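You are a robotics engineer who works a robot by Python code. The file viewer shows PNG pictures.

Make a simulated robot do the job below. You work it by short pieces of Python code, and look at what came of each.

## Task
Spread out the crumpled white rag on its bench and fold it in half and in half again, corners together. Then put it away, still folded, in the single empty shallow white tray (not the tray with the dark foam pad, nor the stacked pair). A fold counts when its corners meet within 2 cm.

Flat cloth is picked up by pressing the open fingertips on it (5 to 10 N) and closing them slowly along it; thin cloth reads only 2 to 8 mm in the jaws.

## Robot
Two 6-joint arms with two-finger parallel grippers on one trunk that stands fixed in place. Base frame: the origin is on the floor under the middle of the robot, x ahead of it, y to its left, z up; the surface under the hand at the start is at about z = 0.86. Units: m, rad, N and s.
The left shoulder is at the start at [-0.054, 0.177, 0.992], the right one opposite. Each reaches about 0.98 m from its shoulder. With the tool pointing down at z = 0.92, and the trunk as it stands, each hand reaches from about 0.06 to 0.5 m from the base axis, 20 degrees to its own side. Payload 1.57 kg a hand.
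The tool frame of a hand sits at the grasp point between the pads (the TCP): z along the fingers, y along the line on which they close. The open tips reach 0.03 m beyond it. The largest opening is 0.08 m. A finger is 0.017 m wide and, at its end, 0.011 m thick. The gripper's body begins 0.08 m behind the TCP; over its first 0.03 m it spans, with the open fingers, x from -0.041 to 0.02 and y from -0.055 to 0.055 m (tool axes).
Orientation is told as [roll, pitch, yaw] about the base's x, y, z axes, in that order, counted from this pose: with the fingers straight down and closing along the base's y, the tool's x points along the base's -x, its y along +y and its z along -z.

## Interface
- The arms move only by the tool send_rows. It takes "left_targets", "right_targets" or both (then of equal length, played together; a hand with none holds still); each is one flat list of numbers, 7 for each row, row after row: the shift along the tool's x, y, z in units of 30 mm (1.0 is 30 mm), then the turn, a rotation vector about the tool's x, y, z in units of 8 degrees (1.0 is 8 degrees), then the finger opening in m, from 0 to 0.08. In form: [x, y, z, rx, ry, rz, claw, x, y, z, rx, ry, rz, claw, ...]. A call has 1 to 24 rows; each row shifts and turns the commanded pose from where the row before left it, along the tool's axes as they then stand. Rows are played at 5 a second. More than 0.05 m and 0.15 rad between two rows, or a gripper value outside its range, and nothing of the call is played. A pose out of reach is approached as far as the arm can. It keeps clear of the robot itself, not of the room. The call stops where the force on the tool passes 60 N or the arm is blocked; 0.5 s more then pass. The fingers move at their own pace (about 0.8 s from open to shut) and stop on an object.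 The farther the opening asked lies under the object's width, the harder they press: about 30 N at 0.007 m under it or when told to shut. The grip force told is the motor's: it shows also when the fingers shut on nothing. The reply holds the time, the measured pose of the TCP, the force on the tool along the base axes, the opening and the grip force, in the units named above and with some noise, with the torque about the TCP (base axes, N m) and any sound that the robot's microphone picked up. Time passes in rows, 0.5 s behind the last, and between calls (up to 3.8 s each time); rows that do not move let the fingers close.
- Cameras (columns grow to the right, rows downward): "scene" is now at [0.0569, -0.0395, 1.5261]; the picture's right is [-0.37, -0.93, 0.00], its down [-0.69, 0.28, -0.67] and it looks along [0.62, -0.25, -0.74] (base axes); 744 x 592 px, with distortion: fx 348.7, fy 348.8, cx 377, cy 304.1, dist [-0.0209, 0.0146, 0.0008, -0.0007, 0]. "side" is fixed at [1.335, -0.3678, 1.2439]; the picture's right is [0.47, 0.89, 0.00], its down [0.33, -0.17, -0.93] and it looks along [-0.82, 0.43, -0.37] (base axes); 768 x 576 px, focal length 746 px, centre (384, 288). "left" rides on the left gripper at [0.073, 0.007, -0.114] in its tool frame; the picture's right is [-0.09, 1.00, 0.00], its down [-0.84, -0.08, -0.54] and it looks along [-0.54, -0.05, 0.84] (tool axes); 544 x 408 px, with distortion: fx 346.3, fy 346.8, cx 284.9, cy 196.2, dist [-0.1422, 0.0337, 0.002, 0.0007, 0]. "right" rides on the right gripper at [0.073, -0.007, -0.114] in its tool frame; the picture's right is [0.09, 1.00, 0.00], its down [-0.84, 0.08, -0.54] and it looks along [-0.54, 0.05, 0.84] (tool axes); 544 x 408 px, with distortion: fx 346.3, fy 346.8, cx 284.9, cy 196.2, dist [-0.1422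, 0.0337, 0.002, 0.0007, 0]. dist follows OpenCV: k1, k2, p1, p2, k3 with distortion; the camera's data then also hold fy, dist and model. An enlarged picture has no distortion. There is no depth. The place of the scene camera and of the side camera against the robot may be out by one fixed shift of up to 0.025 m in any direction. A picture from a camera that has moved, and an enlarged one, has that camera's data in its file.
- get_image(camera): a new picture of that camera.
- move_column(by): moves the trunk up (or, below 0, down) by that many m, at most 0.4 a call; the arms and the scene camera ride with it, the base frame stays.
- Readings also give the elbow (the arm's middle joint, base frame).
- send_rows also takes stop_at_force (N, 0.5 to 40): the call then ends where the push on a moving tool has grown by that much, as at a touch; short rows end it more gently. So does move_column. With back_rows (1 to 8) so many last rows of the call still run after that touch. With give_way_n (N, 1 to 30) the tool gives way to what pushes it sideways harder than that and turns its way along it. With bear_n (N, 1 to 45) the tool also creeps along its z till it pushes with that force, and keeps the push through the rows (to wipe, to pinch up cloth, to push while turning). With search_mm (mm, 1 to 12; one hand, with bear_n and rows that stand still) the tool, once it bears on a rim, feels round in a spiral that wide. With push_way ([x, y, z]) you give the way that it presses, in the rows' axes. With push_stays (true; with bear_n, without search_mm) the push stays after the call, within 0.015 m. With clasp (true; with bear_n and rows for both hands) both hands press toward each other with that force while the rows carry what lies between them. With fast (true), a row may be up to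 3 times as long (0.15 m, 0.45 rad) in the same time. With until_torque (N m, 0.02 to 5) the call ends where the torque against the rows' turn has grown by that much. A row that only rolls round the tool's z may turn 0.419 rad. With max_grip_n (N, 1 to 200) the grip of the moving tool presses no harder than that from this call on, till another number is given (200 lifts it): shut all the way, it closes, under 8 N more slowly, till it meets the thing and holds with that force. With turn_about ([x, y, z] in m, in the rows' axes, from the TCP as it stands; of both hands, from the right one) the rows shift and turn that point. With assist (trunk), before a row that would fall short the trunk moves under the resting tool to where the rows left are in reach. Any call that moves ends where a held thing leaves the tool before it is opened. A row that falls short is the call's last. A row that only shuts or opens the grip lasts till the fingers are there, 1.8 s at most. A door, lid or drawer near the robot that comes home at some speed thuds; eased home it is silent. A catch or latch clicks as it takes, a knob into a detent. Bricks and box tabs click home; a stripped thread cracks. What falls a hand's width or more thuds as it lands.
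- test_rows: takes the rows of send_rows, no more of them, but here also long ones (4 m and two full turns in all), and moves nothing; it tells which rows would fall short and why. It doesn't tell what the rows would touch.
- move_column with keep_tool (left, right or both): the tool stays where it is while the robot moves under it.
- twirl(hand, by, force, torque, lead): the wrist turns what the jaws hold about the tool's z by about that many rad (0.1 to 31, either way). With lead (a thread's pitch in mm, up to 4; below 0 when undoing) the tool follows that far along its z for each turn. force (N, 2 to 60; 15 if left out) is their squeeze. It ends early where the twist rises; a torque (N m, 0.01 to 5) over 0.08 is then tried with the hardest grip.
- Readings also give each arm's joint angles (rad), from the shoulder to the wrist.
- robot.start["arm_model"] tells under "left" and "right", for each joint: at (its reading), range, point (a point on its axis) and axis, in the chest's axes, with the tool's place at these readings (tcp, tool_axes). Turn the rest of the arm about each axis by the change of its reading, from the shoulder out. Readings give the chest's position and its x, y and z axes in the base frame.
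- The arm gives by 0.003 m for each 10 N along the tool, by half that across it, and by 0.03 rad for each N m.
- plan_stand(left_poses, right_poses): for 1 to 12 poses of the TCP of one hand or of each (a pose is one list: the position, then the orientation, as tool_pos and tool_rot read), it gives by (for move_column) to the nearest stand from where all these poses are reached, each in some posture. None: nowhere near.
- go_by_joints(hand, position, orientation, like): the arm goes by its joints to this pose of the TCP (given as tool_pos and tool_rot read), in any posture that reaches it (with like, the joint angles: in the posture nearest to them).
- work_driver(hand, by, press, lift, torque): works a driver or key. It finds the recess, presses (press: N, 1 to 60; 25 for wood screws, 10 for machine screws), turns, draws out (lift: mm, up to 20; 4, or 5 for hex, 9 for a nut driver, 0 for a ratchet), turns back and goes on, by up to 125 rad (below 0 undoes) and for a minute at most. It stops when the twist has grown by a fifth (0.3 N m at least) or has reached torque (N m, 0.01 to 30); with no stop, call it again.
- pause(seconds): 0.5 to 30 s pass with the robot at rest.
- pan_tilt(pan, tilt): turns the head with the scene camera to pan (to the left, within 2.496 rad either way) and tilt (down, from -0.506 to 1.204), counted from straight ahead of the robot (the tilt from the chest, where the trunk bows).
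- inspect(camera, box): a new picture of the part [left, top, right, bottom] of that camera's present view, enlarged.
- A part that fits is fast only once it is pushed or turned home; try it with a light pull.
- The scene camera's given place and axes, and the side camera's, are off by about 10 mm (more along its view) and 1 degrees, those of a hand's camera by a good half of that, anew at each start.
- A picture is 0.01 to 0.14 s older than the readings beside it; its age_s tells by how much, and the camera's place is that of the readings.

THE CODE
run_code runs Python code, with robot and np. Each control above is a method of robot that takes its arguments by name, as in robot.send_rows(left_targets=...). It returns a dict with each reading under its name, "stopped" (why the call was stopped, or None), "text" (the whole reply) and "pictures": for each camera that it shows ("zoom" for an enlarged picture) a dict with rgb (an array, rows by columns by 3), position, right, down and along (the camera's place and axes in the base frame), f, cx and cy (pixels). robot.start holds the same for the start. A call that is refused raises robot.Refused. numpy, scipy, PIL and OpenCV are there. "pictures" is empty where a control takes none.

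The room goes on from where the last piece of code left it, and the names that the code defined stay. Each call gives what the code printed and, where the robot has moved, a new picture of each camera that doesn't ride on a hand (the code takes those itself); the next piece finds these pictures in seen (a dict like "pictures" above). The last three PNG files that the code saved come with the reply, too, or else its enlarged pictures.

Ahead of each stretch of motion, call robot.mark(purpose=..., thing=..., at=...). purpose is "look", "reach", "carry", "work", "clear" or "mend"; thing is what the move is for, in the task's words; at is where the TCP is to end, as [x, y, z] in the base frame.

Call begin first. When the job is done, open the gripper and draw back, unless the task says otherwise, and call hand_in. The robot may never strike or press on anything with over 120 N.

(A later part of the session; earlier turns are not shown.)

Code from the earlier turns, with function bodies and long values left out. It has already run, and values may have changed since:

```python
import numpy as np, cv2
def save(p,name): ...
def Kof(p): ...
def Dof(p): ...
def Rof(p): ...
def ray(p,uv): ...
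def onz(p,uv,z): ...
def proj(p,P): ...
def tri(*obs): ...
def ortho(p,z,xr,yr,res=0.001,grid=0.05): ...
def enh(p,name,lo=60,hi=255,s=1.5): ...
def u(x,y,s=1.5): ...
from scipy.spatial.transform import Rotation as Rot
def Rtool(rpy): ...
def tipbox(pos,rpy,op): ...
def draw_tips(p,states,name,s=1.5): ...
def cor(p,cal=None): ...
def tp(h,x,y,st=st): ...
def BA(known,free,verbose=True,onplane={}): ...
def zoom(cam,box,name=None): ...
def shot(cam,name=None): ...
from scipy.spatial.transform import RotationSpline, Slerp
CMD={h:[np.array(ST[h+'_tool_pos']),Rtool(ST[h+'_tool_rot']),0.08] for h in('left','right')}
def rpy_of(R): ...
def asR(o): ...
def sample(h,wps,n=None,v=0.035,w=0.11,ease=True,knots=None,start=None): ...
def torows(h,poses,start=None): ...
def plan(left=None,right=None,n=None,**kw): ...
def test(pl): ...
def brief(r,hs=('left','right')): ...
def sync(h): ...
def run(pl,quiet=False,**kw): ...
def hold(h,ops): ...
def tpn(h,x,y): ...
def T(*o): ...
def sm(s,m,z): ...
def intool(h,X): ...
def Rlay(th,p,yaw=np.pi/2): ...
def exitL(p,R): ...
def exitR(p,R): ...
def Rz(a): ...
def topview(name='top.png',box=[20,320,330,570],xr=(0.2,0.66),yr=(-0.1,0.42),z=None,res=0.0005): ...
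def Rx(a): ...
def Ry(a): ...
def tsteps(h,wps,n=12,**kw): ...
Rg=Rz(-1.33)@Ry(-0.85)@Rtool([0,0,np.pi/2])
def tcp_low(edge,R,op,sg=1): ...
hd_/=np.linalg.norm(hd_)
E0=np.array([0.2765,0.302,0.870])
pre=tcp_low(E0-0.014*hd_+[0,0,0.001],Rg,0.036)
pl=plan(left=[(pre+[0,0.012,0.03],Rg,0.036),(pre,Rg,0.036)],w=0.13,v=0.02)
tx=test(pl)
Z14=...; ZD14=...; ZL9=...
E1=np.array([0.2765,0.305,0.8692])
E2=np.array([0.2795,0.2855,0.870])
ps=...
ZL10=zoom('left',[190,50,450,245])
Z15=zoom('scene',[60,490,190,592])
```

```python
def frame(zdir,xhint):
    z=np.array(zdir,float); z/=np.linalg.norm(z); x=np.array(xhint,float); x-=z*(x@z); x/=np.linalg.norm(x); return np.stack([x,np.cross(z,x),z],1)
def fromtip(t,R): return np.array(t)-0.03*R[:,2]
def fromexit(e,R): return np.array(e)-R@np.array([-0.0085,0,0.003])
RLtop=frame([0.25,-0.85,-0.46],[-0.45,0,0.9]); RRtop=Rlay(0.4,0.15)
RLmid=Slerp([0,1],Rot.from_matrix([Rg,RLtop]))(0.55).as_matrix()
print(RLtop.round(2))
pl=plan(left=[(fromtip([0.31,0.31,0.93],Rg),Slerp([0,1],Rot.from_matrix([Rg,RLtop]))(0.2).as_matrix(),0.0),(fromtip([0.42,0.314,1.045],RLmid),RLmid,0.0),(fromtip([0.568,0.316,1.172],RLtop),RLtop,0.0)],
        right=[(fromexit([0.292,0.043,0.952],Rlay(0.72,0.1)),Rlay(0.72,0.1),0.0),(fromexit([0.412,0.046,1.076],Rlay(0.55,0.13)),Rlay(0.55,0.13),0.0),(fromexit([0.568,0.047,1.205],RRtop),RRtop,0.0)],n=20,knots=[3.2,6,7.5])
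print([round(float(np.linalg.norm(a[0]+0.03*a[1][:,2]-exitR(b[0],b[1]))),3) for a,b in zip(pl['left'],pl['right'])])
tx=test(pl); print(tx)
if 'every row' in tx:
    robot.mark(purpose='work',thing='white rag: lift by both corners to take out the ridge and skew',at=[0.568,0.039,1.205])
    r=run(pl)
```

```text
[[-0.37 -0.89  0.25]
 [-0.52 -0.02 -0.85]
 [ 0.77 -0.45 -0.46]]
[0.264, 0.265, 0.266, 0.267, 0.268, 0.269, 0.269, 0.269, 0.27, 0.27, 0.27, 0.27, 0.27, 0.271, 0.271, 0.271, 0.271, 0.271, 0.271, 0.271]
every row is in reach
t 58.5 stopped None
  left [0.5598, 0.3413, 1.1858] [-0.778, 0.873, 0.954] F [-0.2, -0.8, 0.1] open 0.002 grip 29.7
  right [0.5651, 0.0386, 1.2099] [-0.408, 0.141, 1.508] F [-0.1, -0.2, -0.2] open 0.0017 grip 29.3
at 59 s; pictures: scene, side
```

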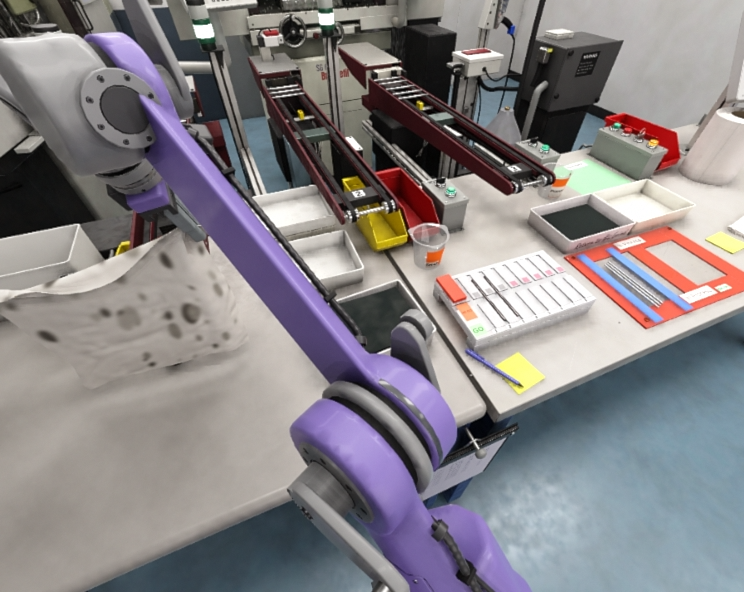

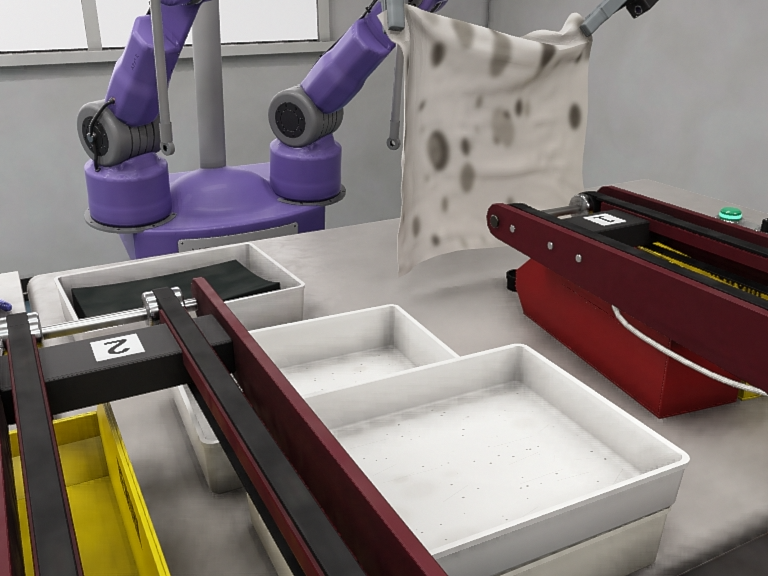

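```python
Z16=zoom('scene',[0,200,270,410]); enh(Z16,'z16.png',20,240,1.5)
ZD16=zoom('side',[300,0,680,285]); enh(ZD16,'zd16.png',20,230,1.5)
L11=shot('left','l11.png')
```

```text
at 62 s; pictures: z16.png, zd16.png, l11.png
```

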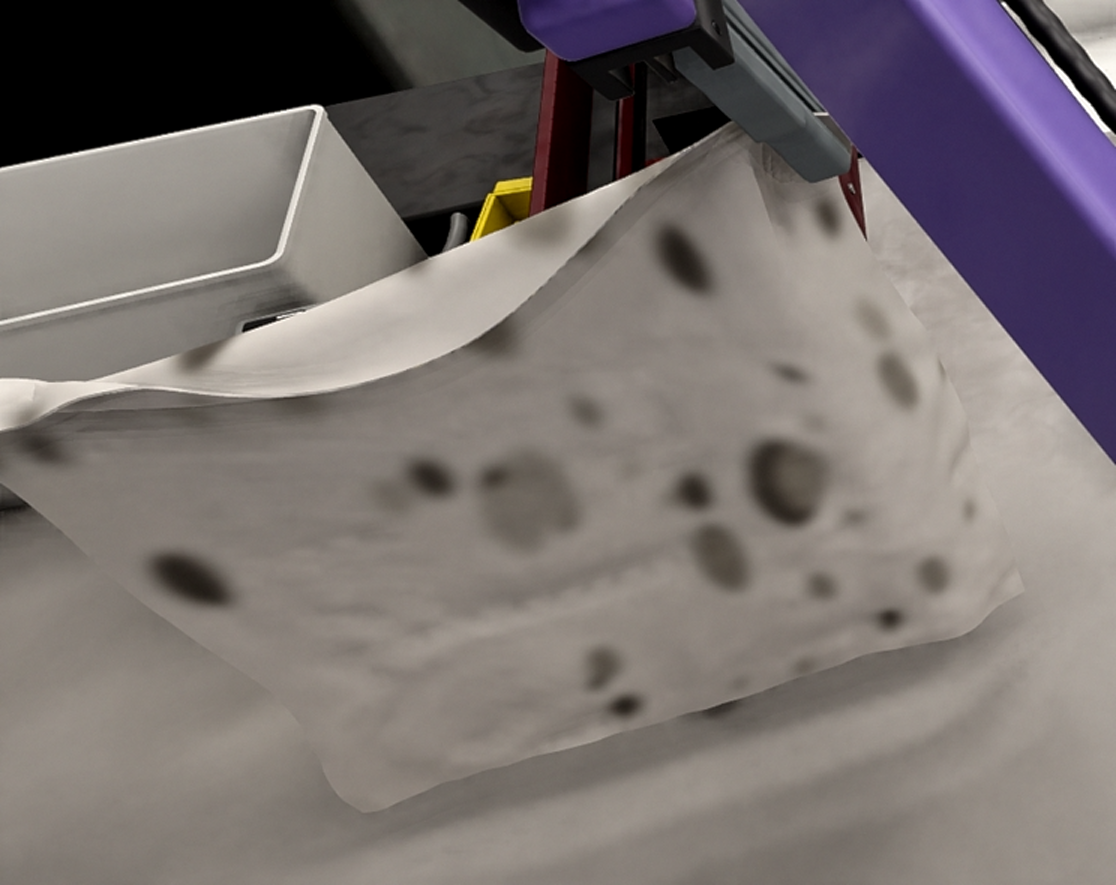

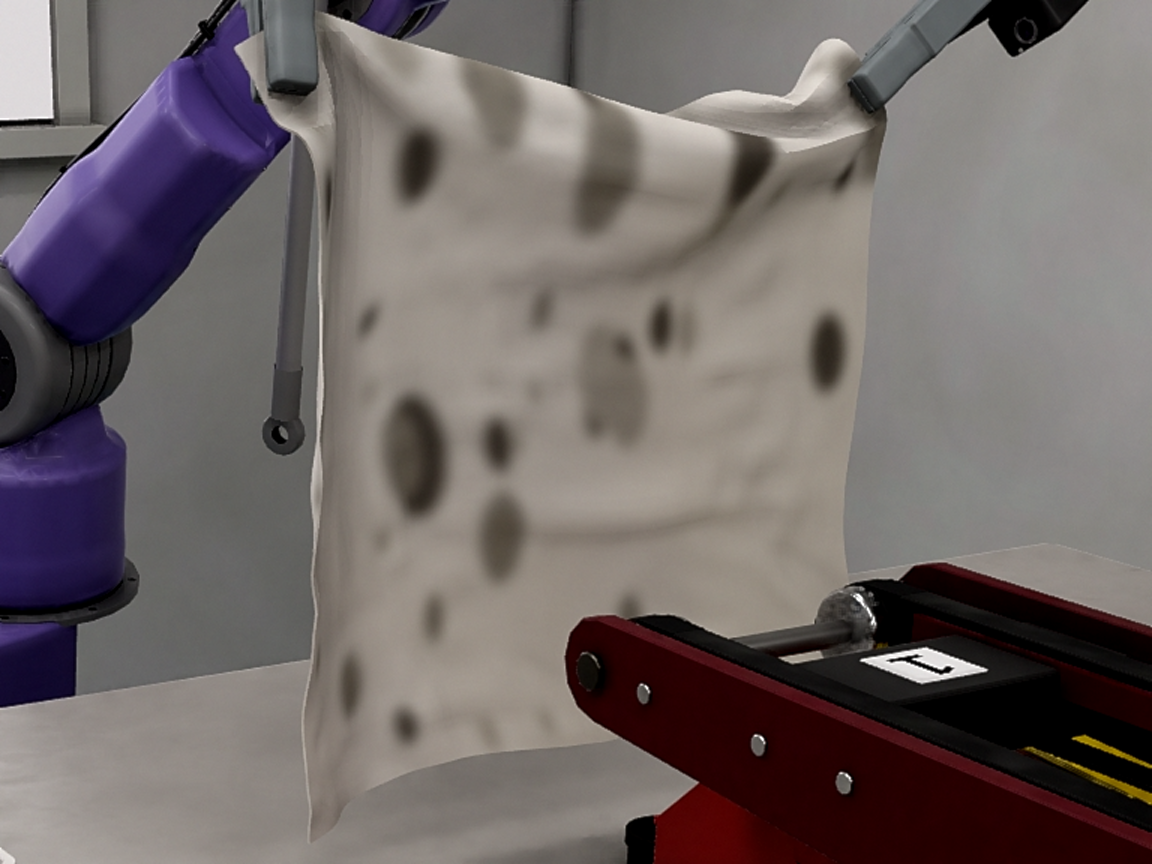

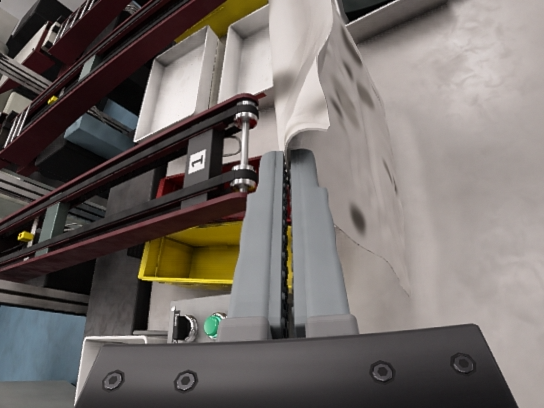

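```python
for nm,o in {'D':[(Z16,u(1024,590)),(ZD16,u(311,842))],'A':[(Z16,u(366,812)),(L11,(410,297))],'big':[(Z16,u(789,482)),(ZD16,u(414,456))],'left spot':[(Z16,u(191,579)),(ZD16,u(827,352))],'lowspot2':[(Z16,u(889,618)),(ZD16,u(405,725))],'top':[(Z16,u(683,258)),(ZD16,u(417,165))],'mid':[(Z16,u(430,477)),(ZD16,u(661,325))],'small':[(Z16,u(693,491)),(ZD16,u(497,444))],'sp_l':[(Z16,u(40,447)),(ZD16,u(845,175))]}.items():
    X,e=T(*o); print(nm,X.round(3),e)
# same stains as they lay flat
for nm,q in {'big':(675,468),'left spot':(269,556),'lowspot2':(672,247),'mid':(455,578),'small':(601,478)}.items(): print(nm,round(0.66-q[1]*0.0005,3),round(0.42-q[0]*0.0005,3))
```

```text
D [0.588 0.039 0.891] [array([-0.3, -0. ]), array([-0.5,  0.2])]
A [0.576 0.347 0.892] [array([ 0.9, -1.3]), array([0.7, 0.5])]
big [0.56  0.102 1.039] [array([-0.3, -0.1]), array([-0.3,  0.2])]
left spot [0.568 0.31  1.066] [array([0.7, 0.3]), array([ 0.3, -0.4])]
lowspot2 [0.566 0.098 0.926] [array([0.7, 0.2]), array([ 0.6, -0.3])]
top [0.57  0.094 1.155] [array([1.1, 0.6]), array([ 0.6, -0.7])]
mid [0.568 0.217 1.085] [array([0.6, 0.3]), array([ 0.3, -0.3])]
small [0.566 0.139 1.042] [array([1. , 0.4]), array([ 0.6, -0.6])]
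sp_l [0.57  0.309 1.142] [array([0.6, 0.3]), array([ 0.2, -0.4])]
big 0.426 0.082
left spot 0.382 0.285
lowspot2 0.536 0.084
mid 0.371 0.192
small 0.421 0.119
at 62 s; pictures: none, as the robot has not moved
```

```python
RRe=Rlay(0.8,0.1)
def SL(Ra,Rb,a): return Slerp([0,1],Rot.from_matrix([Ra,Rb]))(a).as_matrix()
a1=sample('left',[(fromtip([0.59,0.319,1.148],RLtop),RLtop,0.0)],n=4); b1=sample('right',[(fromexit([0.59,0.045,1.181],RRtop),RRtop,0.0)],n=4)
a2=sample('left',[(fromtip([0.43,0.321,1.012],SL(RLtop,Rg,0.4)),SL(RLtop,Rg,0.4),0.0),(fromtip([0.274,0.322,0.873],Rg),Rg,0.0)],n=20,start=list(a1[-1]),knots=[1,1])
b2=sample('right',[(fromexit([0.415,0.046,1.035],SL(RRtop,RRe,0.5)),SL(RRtop,RRe,0.5),0.0),(fromexit([0.244,0.047,0.887],RRe),RRe,0.0)],n=20,start=list(b1[-1]),knots=[1,1])
pl={'left':a1+a2,'right':b1+b2}
print([round(float(np.linalg.norm(a[0]+0.03*a[1][:,2]-exitR(b[0],b[1]))),3) for a,b in zip(pl['left'],pl['right'])])
tx=test(pl); print(tx)
if 'every row' in tx:
    robot.mark(purpose='work',thing='white rag: lay it flat and square on the bench',at=[float(x) for x in b2[-1][0]])
    r=run(pl)
    Z17=topview(box=[20,320,340,592],xr=(0.18,0.66))
    ZD17=zoom('side',[270,160,530,310]); enh(ZD17,'zd17.png',20,250,1.5)
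    ZL12=zoom('left',[150,0,500,260]); enh(ZL12,'zl12.png',0,255,2)
```

```text
Traceback (most recent call last):
  File "code46", line 5, in <module>
    a2=sample('left',[(fromtip([0.43,0.321,1.012],SL(RLtop,Rg,0.4)),SL(RLtop,Rg,0.4),0.0),(fromtip([0.274,0.322,0.873],Rg),Rg,0.0)],n=20,start=list(a1[-1]),knots=[1,1])
  File "code9", line 18, in sample
    T=np.concatenate([[0],np.cumsum(seg)]); T/=T[-1]
                                            ^^^^^^^^
numpy._core._exceptions._UFuncOutputCastingError: Cannot cast ufunc 'divide' output from dtype('float64') to dtype('int64') with casting rule 'same_kind'
at 62 s; pictures: none, as the robot has not moved
```

```python
a2=sample('left',[(fromtip([0.43,0.321,1.012],SL(RLtop,Rg,0.4)),SL(RLtop,Rg,0.4),0.0),(fromtip([0.274,0.322,0.873],Rg),Rg,0.0)],n=20,start=list(a1[-1]),knots=[1.,1.])
b2=sample('right',[(fromexit([0.415,0.046,1.035],SL(RRtop,RRe,0.5)),SL(RRtop,RRe,0.5),0.0),(fromexit([0.244,0.047,0.887],RRe),RRe,0.0)],n=20,start=list(b1[-1]),knots=[1.,1.])
pl={'left':a1+a2,'right':b1+b2}
print([round(float(np.linalg.norm(a[0]+0.03*a[1][:,2]-exitR(b[0],b[1]))),3) for a,b in zip(pl['left'],pl['right'])])
tx=test(pl); print(tx)
if 'every row' in tx:
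    robot.mark(purpose='work',thing='white rag: lay it flat and square on the bench',at=[float(x) for x in b2[-1][0]])
    r=run(pl)
    Z17=topview(box=[20,320,340,592],xr=(0.18,0.66))
    ZD17=zoom('side',[270,160,530,310]); enh(ZD17,'zd17.png',20,250,1.5)
    ZL12=zoom('left',[150,0,500,260]); enh(ZL12,'zl12.png',0,255,2)
```

```text
[0.272, 0.274, 0.275, 0.276, 0.276, 0.276, 0.276, 0.276, 0.276, 0.276, 0.276, 0.276, 0.276, 0.276, 0.276, 0.277, 0.277, 0.277, 0.277, 0.277, 0.277, 0.277, 0.277, 0.277]
every row is in reach
t 66.9 stopped None
  left [0.2666, 0.343, 0.8925] [-0.849, -0.001, 0.245] F [-0.1, -0.6, 0.0] open 0.002 grip 30.1
  right [0.2407, 0.0395, 0.8903] [-0.801, 0.068, 1.493] F [-0.3, -0.5, 0.4] open 0.0017 grip 29.7
at 67 s; pictures: scene, side, top.png, zd17.png, zl12.png
```

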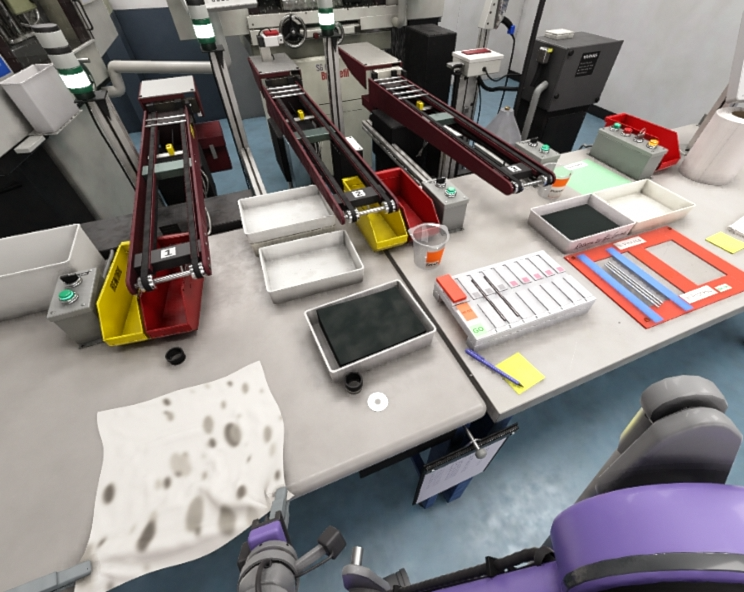

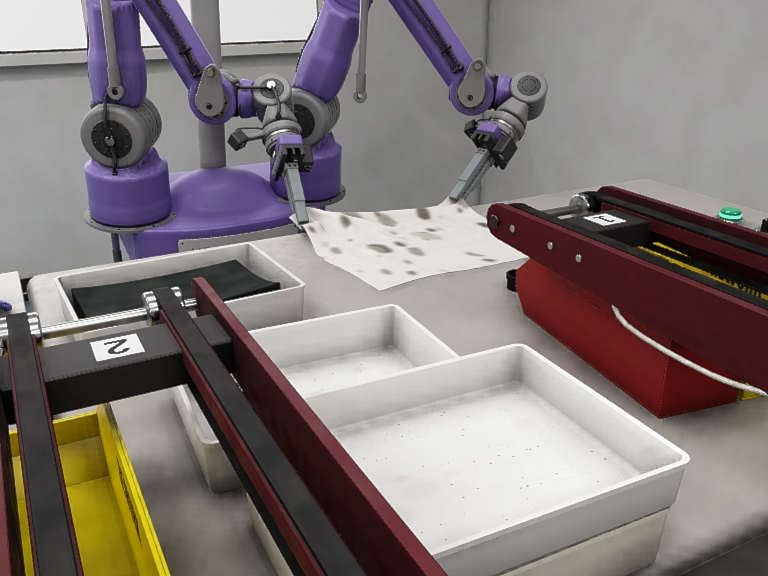

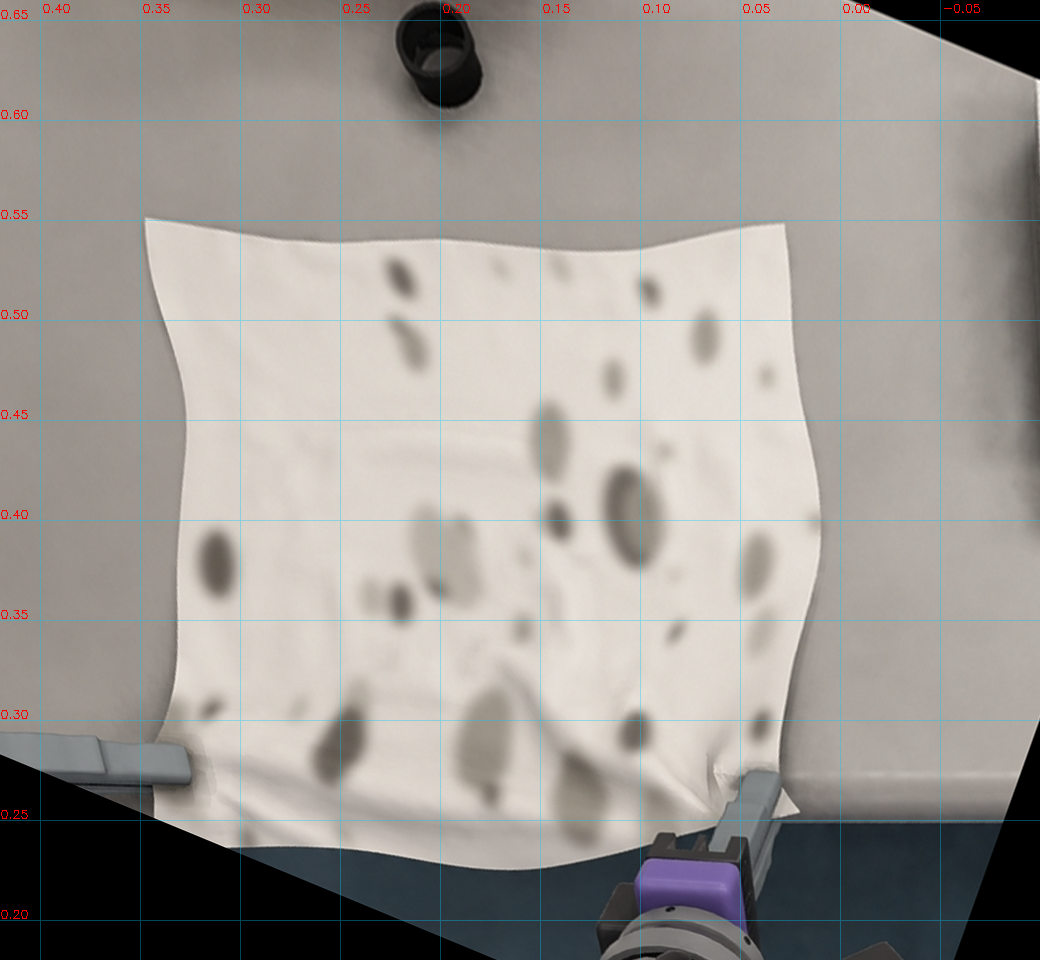

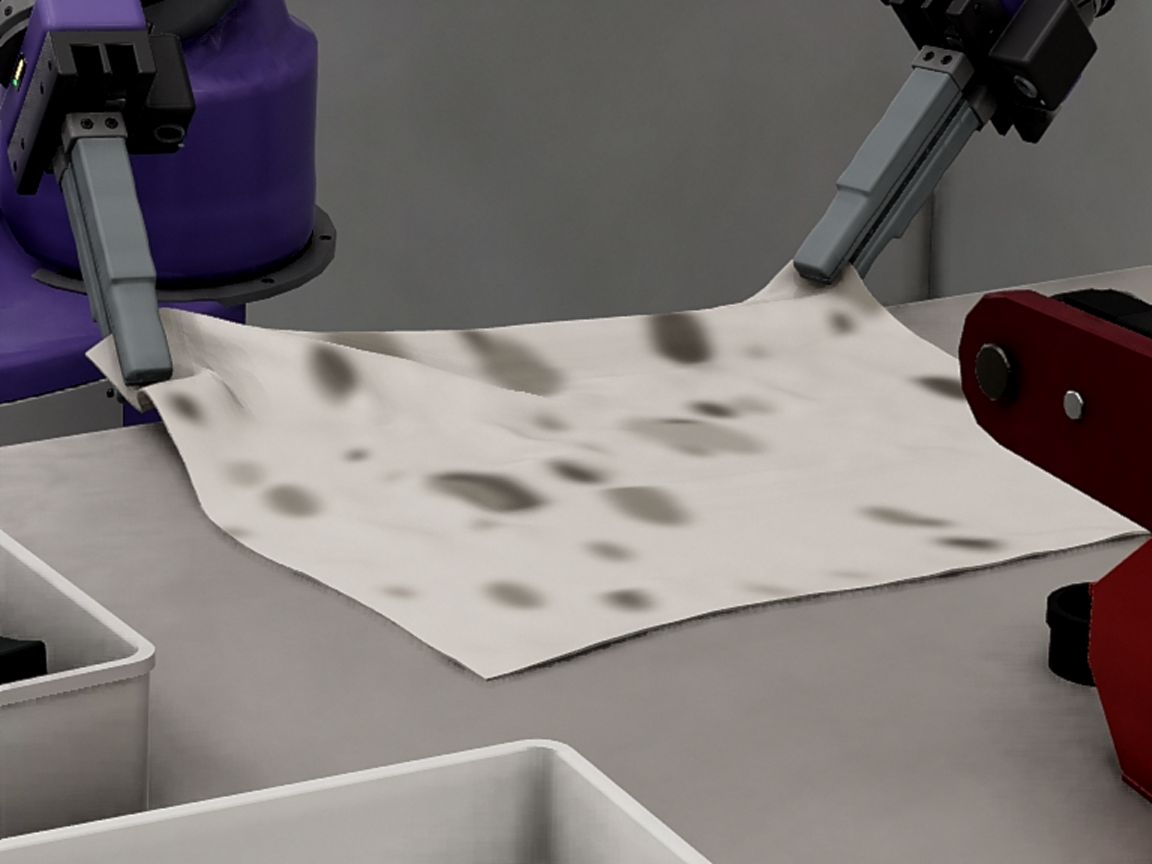

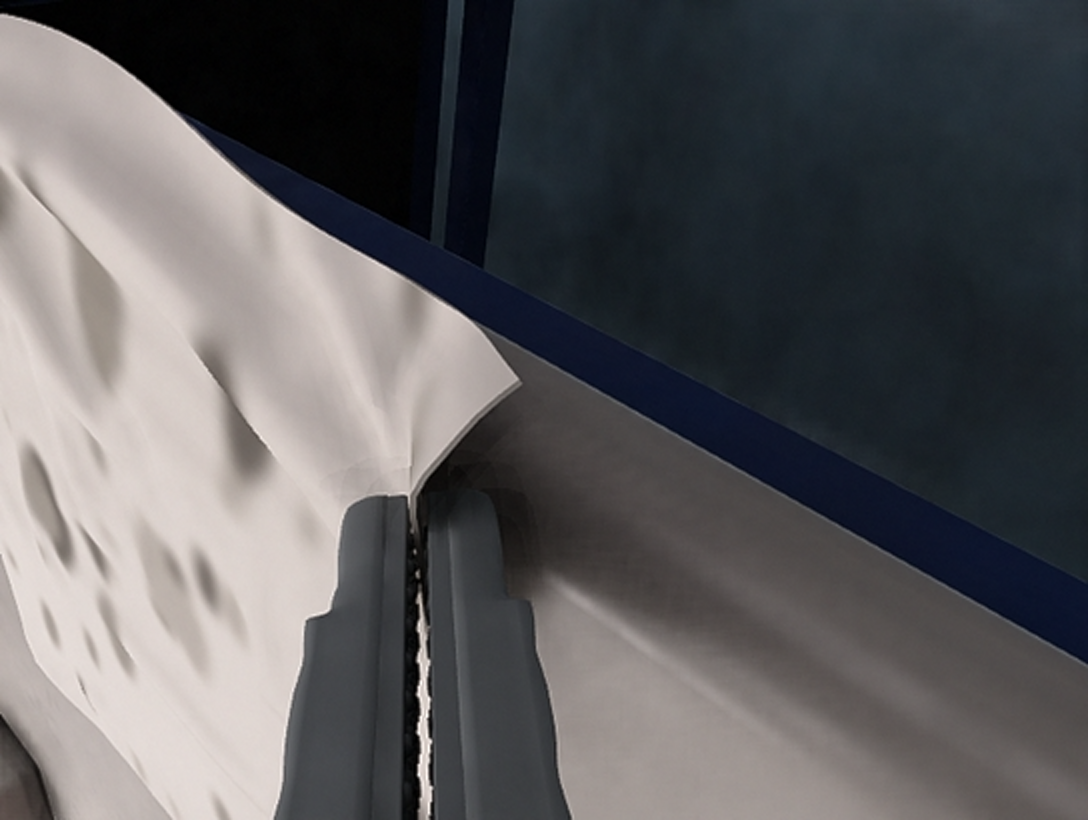

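```python
def two(Ls,Rs,n=24): 
    k=[1.]*len(Ls); n=(24//len(Ls))*len(Ls)
    return test({'left':sample('left',Ls,n=n,ease=False,knots=k),'right':sample('right',Rs,n=n,ease=False,knots=k)})
def W(tip,R): return (fromtip(tip,R),R,0.0)
V90=Rlay(0,0); V0=Rtool([0,0,0])
print('fold1',two([W([0.35,0.33,0.93],Rlay(0.2,0)),W([0.58,0.33,0.86],V90),W([0.45,0.33,1.01],Rlay(0.4,0)),W([0.30,0.33,0.87],Rlay(0.7,0))],[W([0.35,0.04,0.93],Rlay(0.2,0)),W([0.58,0.045,0.86],V90),W([0.45,0.045,1.01],Rlay(0.4,0)),W([0.30,0.045,0.87],Rlay(0.7,0))]))
for nm,xl,xr in [('L near',0.295,0.42),('L far',0.42,0.295)]:
  for pn,pf in [(0.0,0.0),(0.45,-0.2),(0.6,0.0),(0.6,-0.3)]:
   for rl,rr in [(0,0),(-0.3,0.3)]:
    pl_,pr_=(pn,pf) if xl<xr else (pf,pn)
    RLa=Rx(rl)@Ry(-pl_)@V0; RRa=Rx(rr)@Ry(-pr_)@V0
    t=two([W([xl,0.34,0.93],RLa),W([xl,0.335,0.86],RLa),W([xl,0.2,1.0],RLa),W([xl,0.045,0.87],RLa)],[W([xr,0.12,0.93],RRa),W([xr,0.335,0.86],RRa),W([xr,0.2,1.0],RRa),W([xr,0.045,0.87],RRa)])
    print(nm,pn,pf,rl,rr,t[:170])
```

```text
fold1 every row is in reach
L near 0.0 0.0 0 0 left hand would fall short: row 19, 20, 21, 22, 23, 24 (row 19: the arm would meet the other arm; short by 0.016 m and 0.0 rad; another posture of the arm reaches the las
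L near 0.0 0.0 -0.3 0.3 every row is in reach
L near 0.45 -0.2 0 0 every row is in reach
L near 0.45 -0.2 -0.3 0.3 every row is in reach
L near 0.6 0.0 0 0 every row is in reach
L near 0.6 0.0 -0.3 0.3 every row is in reach
L near 0.6 -0.3 0 0 every row is in reach
L near 0.6 -0.3 -0.3 0.3 every row is in reach
L far 0.0 0.0 0 0 left hand would fall short: row 10, 11 (row 10: the arm would meet the other arm; short by 0.01 m and 0.0 rad; another posture of the arm reaches the last pose; with assi
L far 0.0 0.0 -0.3 0.3 every row is in reach
L far 0.45 -0.2 0 0 left hand would fall short: row 19, 20 (row 19: the arm would meet the other arm; short by 0.012 m and 0.0 rad; another posture of the arm reaches the last pose; with ass
L far 0.45 -0.2 -0.3 0.3 every row is in reach
L far 0.6 0.0 0 0 every row is in reach
L far 0.6 0.0 -0.3 0.3 every row is in reach
L far 0.6 -0.3 0 0 left hand would fall short: row 10, 11 (row 10: the arm would meet the other arm; short by 0.018 m and 0.0 rad; another posture of the arm reaches the last pose; with ass
L far 0.6 -0.3 -0.3 0.3 left hand would fall short: row 12 (row 12: the arm would meet the other arm; short by 0.005 m and 0.0 rad; another posture of the arm reaches the last pose; with assist
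at 67 s; pictures: scene, side
```

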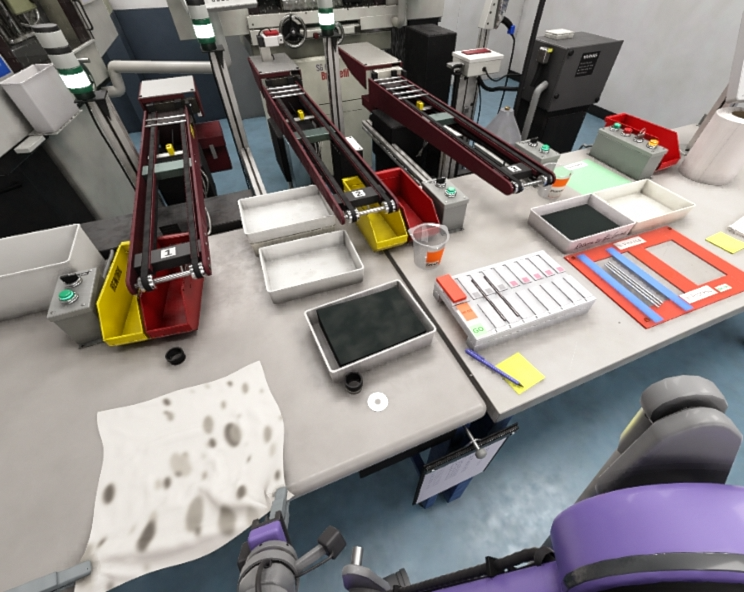

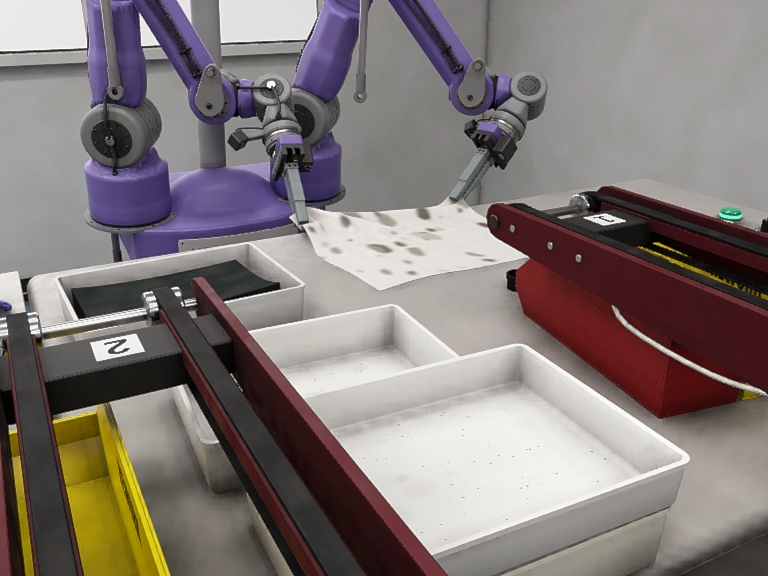

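```python
pL,RL_,_=CMD['left']; pR,RR_,_=CMD['right']
EL=pL+0.03*RL_[:,2]+0.001*RL_[:,1]; ER=pR+0.03*RR_[:,2]+0.001*RR_[:,1]
aL=[(tcp_low(EL+[0,0,0.001],RL_,0.006),RL_,0.014),(tcp_low(EL-0.002*hd_+[0,0,0.001],RL_,0.018),RL_,0.026),(tcp_low(EL-0.014*hd_+[0,0,0.001],RL_,0.026),RL_,0.028),(tcp_low(EL-0.03*hd_+[0,0,0.003],RL_,0.028),RL_,0.028),(tcp_low(EL-0.04*hd_+[0,0,0.015],RL_,0.028),RL_,0.028)]
aR=[(tcp_low(ER,RR_,0.004),RR_,0.014),(tcp_low(ER+[-0.005,-0.002,-0.003],RR_,0.016),RR_,0.026),(tcp_low(ER+[-0.012,-0.014,-0.004],RR_,0.026),RR_,0.028),(tcp_low(ER+[-0.016,-0.032,0.0],RR_,0.028),RR_,0.028),(tcp_low(ER+[-0.014,-0.04,0.016],RR_,0.028),RR_,0.028)]
robot.mark(purpose='clear',thing='near corners of the spread rag',at=[float(x) for x in aR[-1][0]])
bL=sample('left',[([0.31,0.355,0.955],SL(RL_,V90,0.25),0.028),([0.44,0.31,0.955],SL(RL_,V90,0.8),0.028),([0.508,0.283,0.912],V90,0.028)],n=16,start=list(aL[-1]),knots=[4.,8.,4.])
bR=sample('right',[([0.27,0.005,0.955],SL(RR_,V90,0.25),0.028),([0.43,0.06,0.955],SL(RR_,V90,0.8),0.028),([0.505,0.092,0.912],V90,0.028)],n=16,start=list(aR[-1]),knots=[4.,8.,4.])
tx=test({'left':aL+bL,'right':aR+bR}); print(tx)
def maxstep(h,ps):
    w=np.array(torows(h,ps)).reshape(-1,7); return round(float(np.linalg.norm(w[:,:3],axis=1).max()*0.03),3),round(float(np.linalg.norm(w[:,3:6],axis=1).max()*np.radians(8)),3)
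print(maxstep('left',aL+bL),maxstep('right',aR+bR))
```

```text
every row is in reach
(0.025, 0.118) (0.027, 0.062)
at 67 s; pictures: scene, side
```

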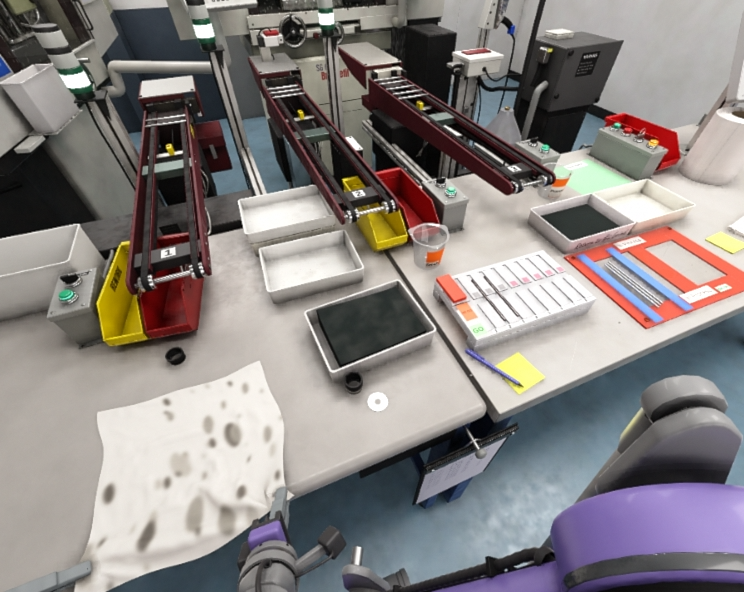

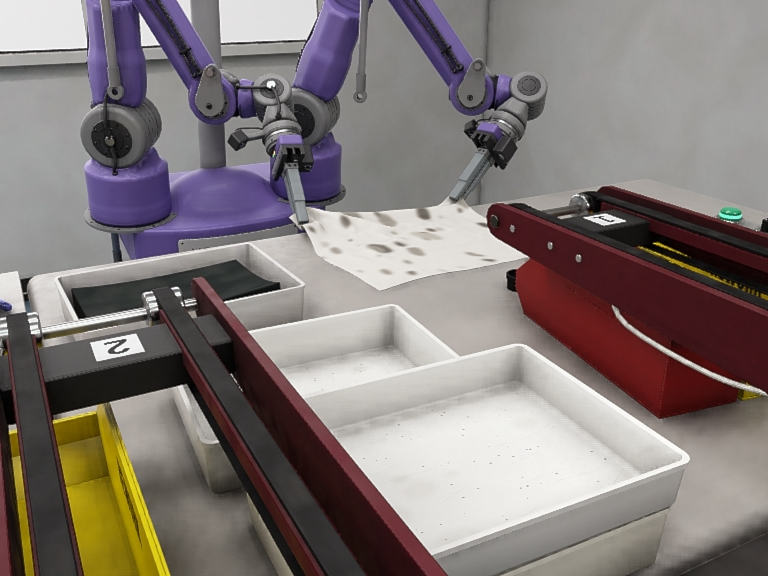

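```python
robot.mark(purpose='clear',thing='near corners of the spread rag',at=[float(x) for x in aR[-1][0]])
r=run({'left':aL,'right':aR})
Z18=topview('top0.png',box=[20,320,340,592],xr=(0.18,0.66))
print(r['left_opening'],r['right_opening'])
robot.mark(purpose='reach',thing='far hem of the rag',at=[0.505,0.092,0.892])
r=run({'left':bL,'right':bR})
Z19=topview(box=[20,320,340,592],xr=(0.18,0.66))
ZD19=zoom('side',[270,160,530,310]); enh(ZD19,'zd19.png',20,250,1.5)
```

```text
t 68.5 stopped None
  left [0.2588, 0.374, 0.9167] [-0.85, -0.002, 0.244] F [0.7, 0.3, 0.5] open 0.0278 grip 0.0
  right [0.2361, -0.0017, 0.9142] [-0.804, 0.067, 1.493] F [-0.2, 0.8, 0.4] open 0.0278 grip 0.0
0.0278 0.0278
t 72.3 stopped None
  left [0.5066, 0.2822, 0.9119] [-0.002, -0.003, 1.572] F [0.4, -0.4, 0.1] open 0.0278 grip 0.0
  right [0.5051, 0.0909, 0.9114] [-0.005, -0.001, 1.564] F [-0.2, 0.6, -0.1] open 0.0278 grip 0.1
at 72 s; pictures: scene, side, top0.png, top.png, zd19.png
```

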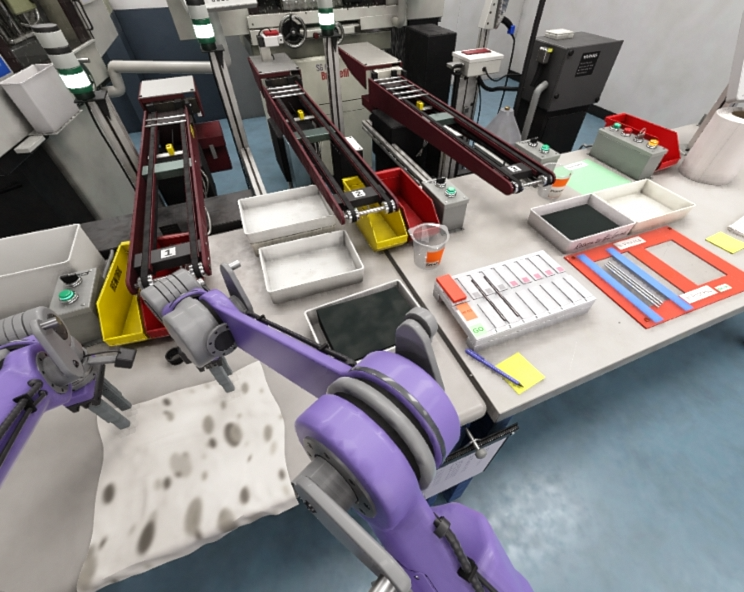

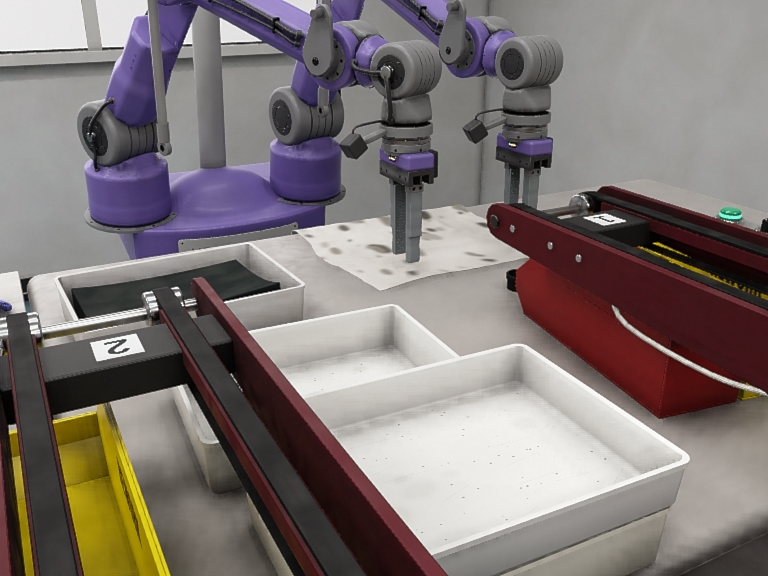

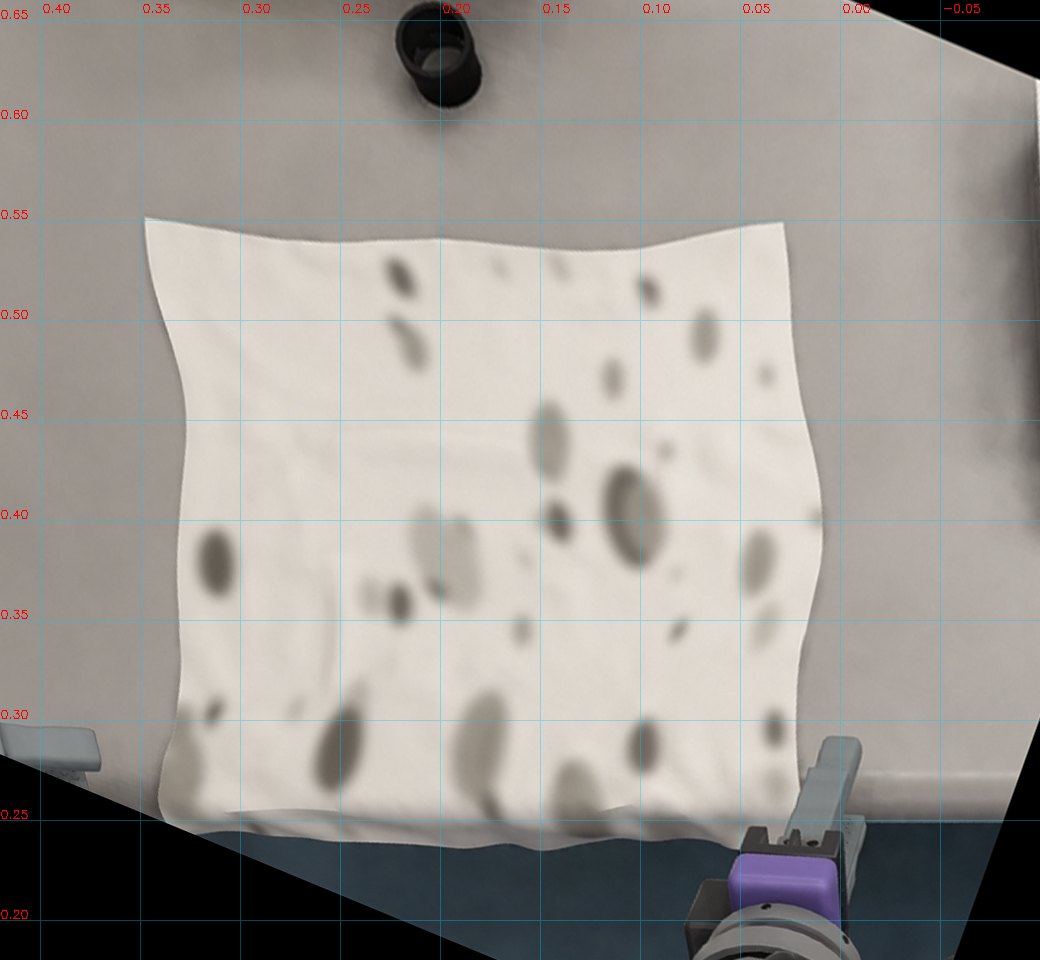

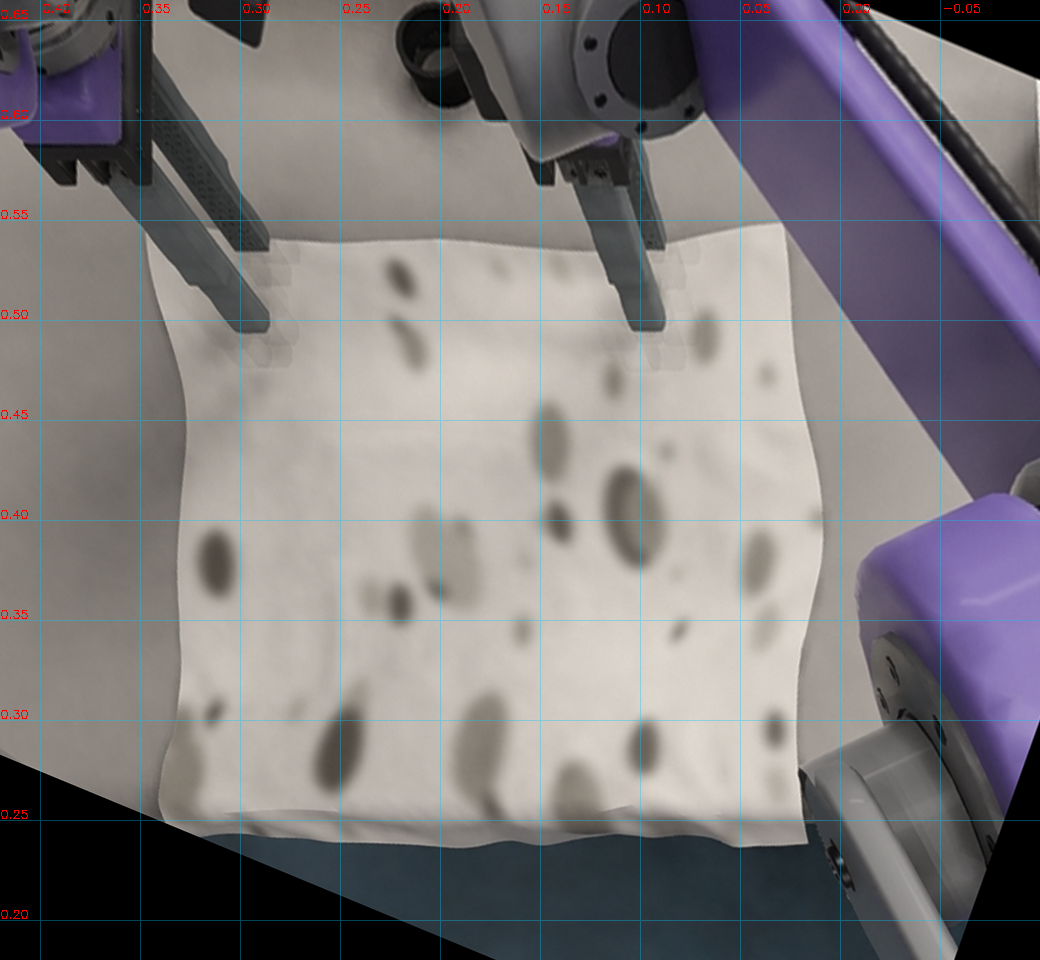

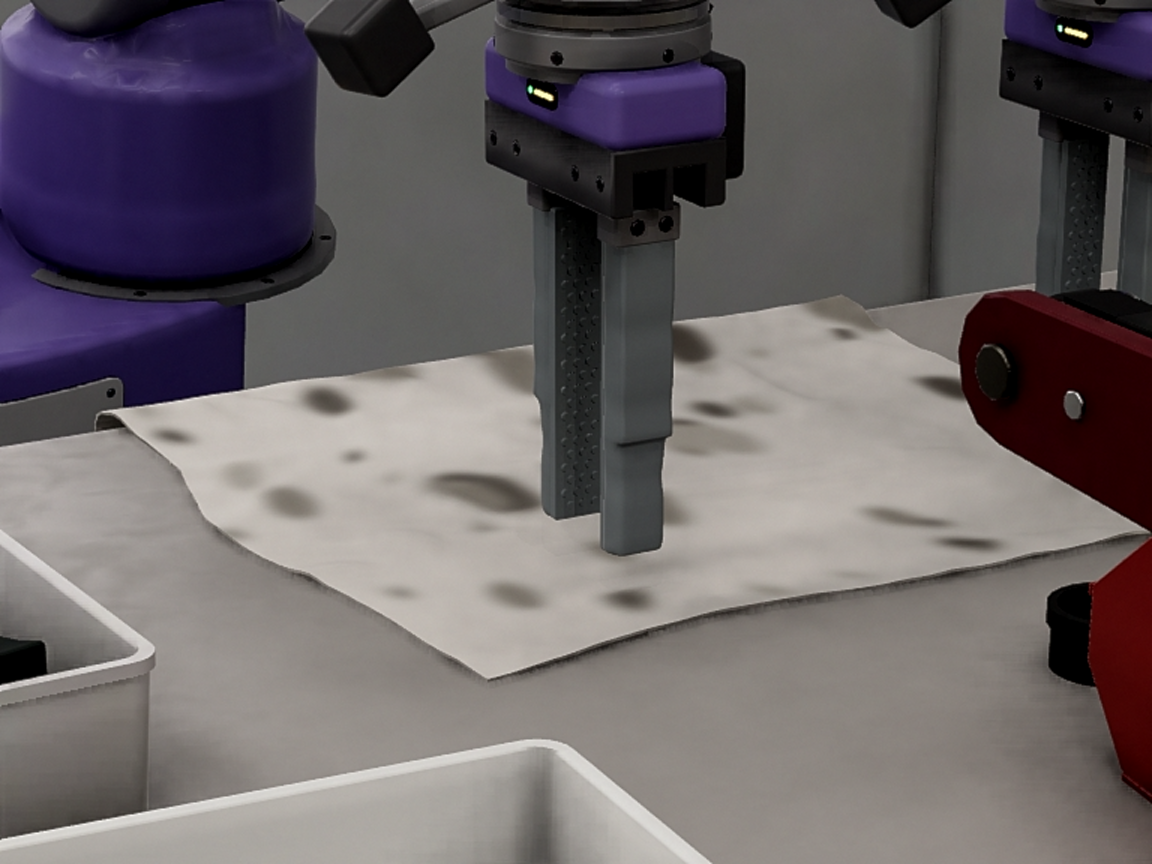

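```python
pl=plan(left=[([0.507,0.283,0.8925],V90,0.028)],right=[([0.505,0.092,0.8925],V90,0.028)],n=2,ease=False)
robot.mark(purpose='work',thing='white rag: slide it wholly onto the bench',at=[0.55,0.092,0.891])
r=run(pl)
pl=plan(left=[([0.552,0.283,0.8925],V90,0.028)],right=[([0.55,0.092,0.8925],V90,0.028)],n=7)
for h in pl: pl[h]=hold(h,[0.028])+pl[h]
r=run(pl,bear_n=4)
print(r['text'][-600:])
Z20=topview(box=[20,300,340,592],xr=(0.2,0.68))
```

```text
t 73.2 stopped None
  left [0.5046, 0.2833, 0.8926] [-0.004, -0.003, 1.57] F [-0.8, -0.7, 0.0] open 0.0278 grip 0.1
  right [0.5047, 0.0922, 0.8933] [-0.007, -0.001, 1.566] F [0.5, -0.1, 0.0] open 0.0278 grip 0.1
t 75.2 stopped None
  left [0.549, 0.2828, 0.8913] [-0.002, -0.003, 1.57] F [-0.5, -0.2, 2.7] open 0.0278 grip 0.0
  right [0.5498, 0.0905, 0.8904] [-0.005, -0.003, 1.564] F [-1.5, 0.5, 5.3] open 0.0278 grip 0.0
_tool_rot: [-0.005, -0.003, 1.564]
right_contact_force: [-1.5, 0.5, 5.3]
right_wrist_torque: [-0.01, 0.03, -0.01]
right_opening: 0.0278
right_gripper_force: 0.0
right_joint angles: [-0.431, 0.721, 0.0, 1.744, -0.061, 1.436, -1.129]
right_elbow: [0.1835, -0.0809, 1.2143]
left joints allow a turn about the tool's z of: [4.363, -1.571]
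right joints allow a turn about the tool's z of: [4.014, -1.745]
trunk travel left (down, up): [-0.275, 0.053]
chest position: [-0.0831, -0.0005, 0.9964]
chest axes: [[0.99, 0.0, -0.1414], [0.0, 1.0, 0.0001], [0.1414, -0.0001, 0.99]]
head pan, tilt: [-0.382, 0.836]
at 75 s; pictures: scene, side, top.png
```

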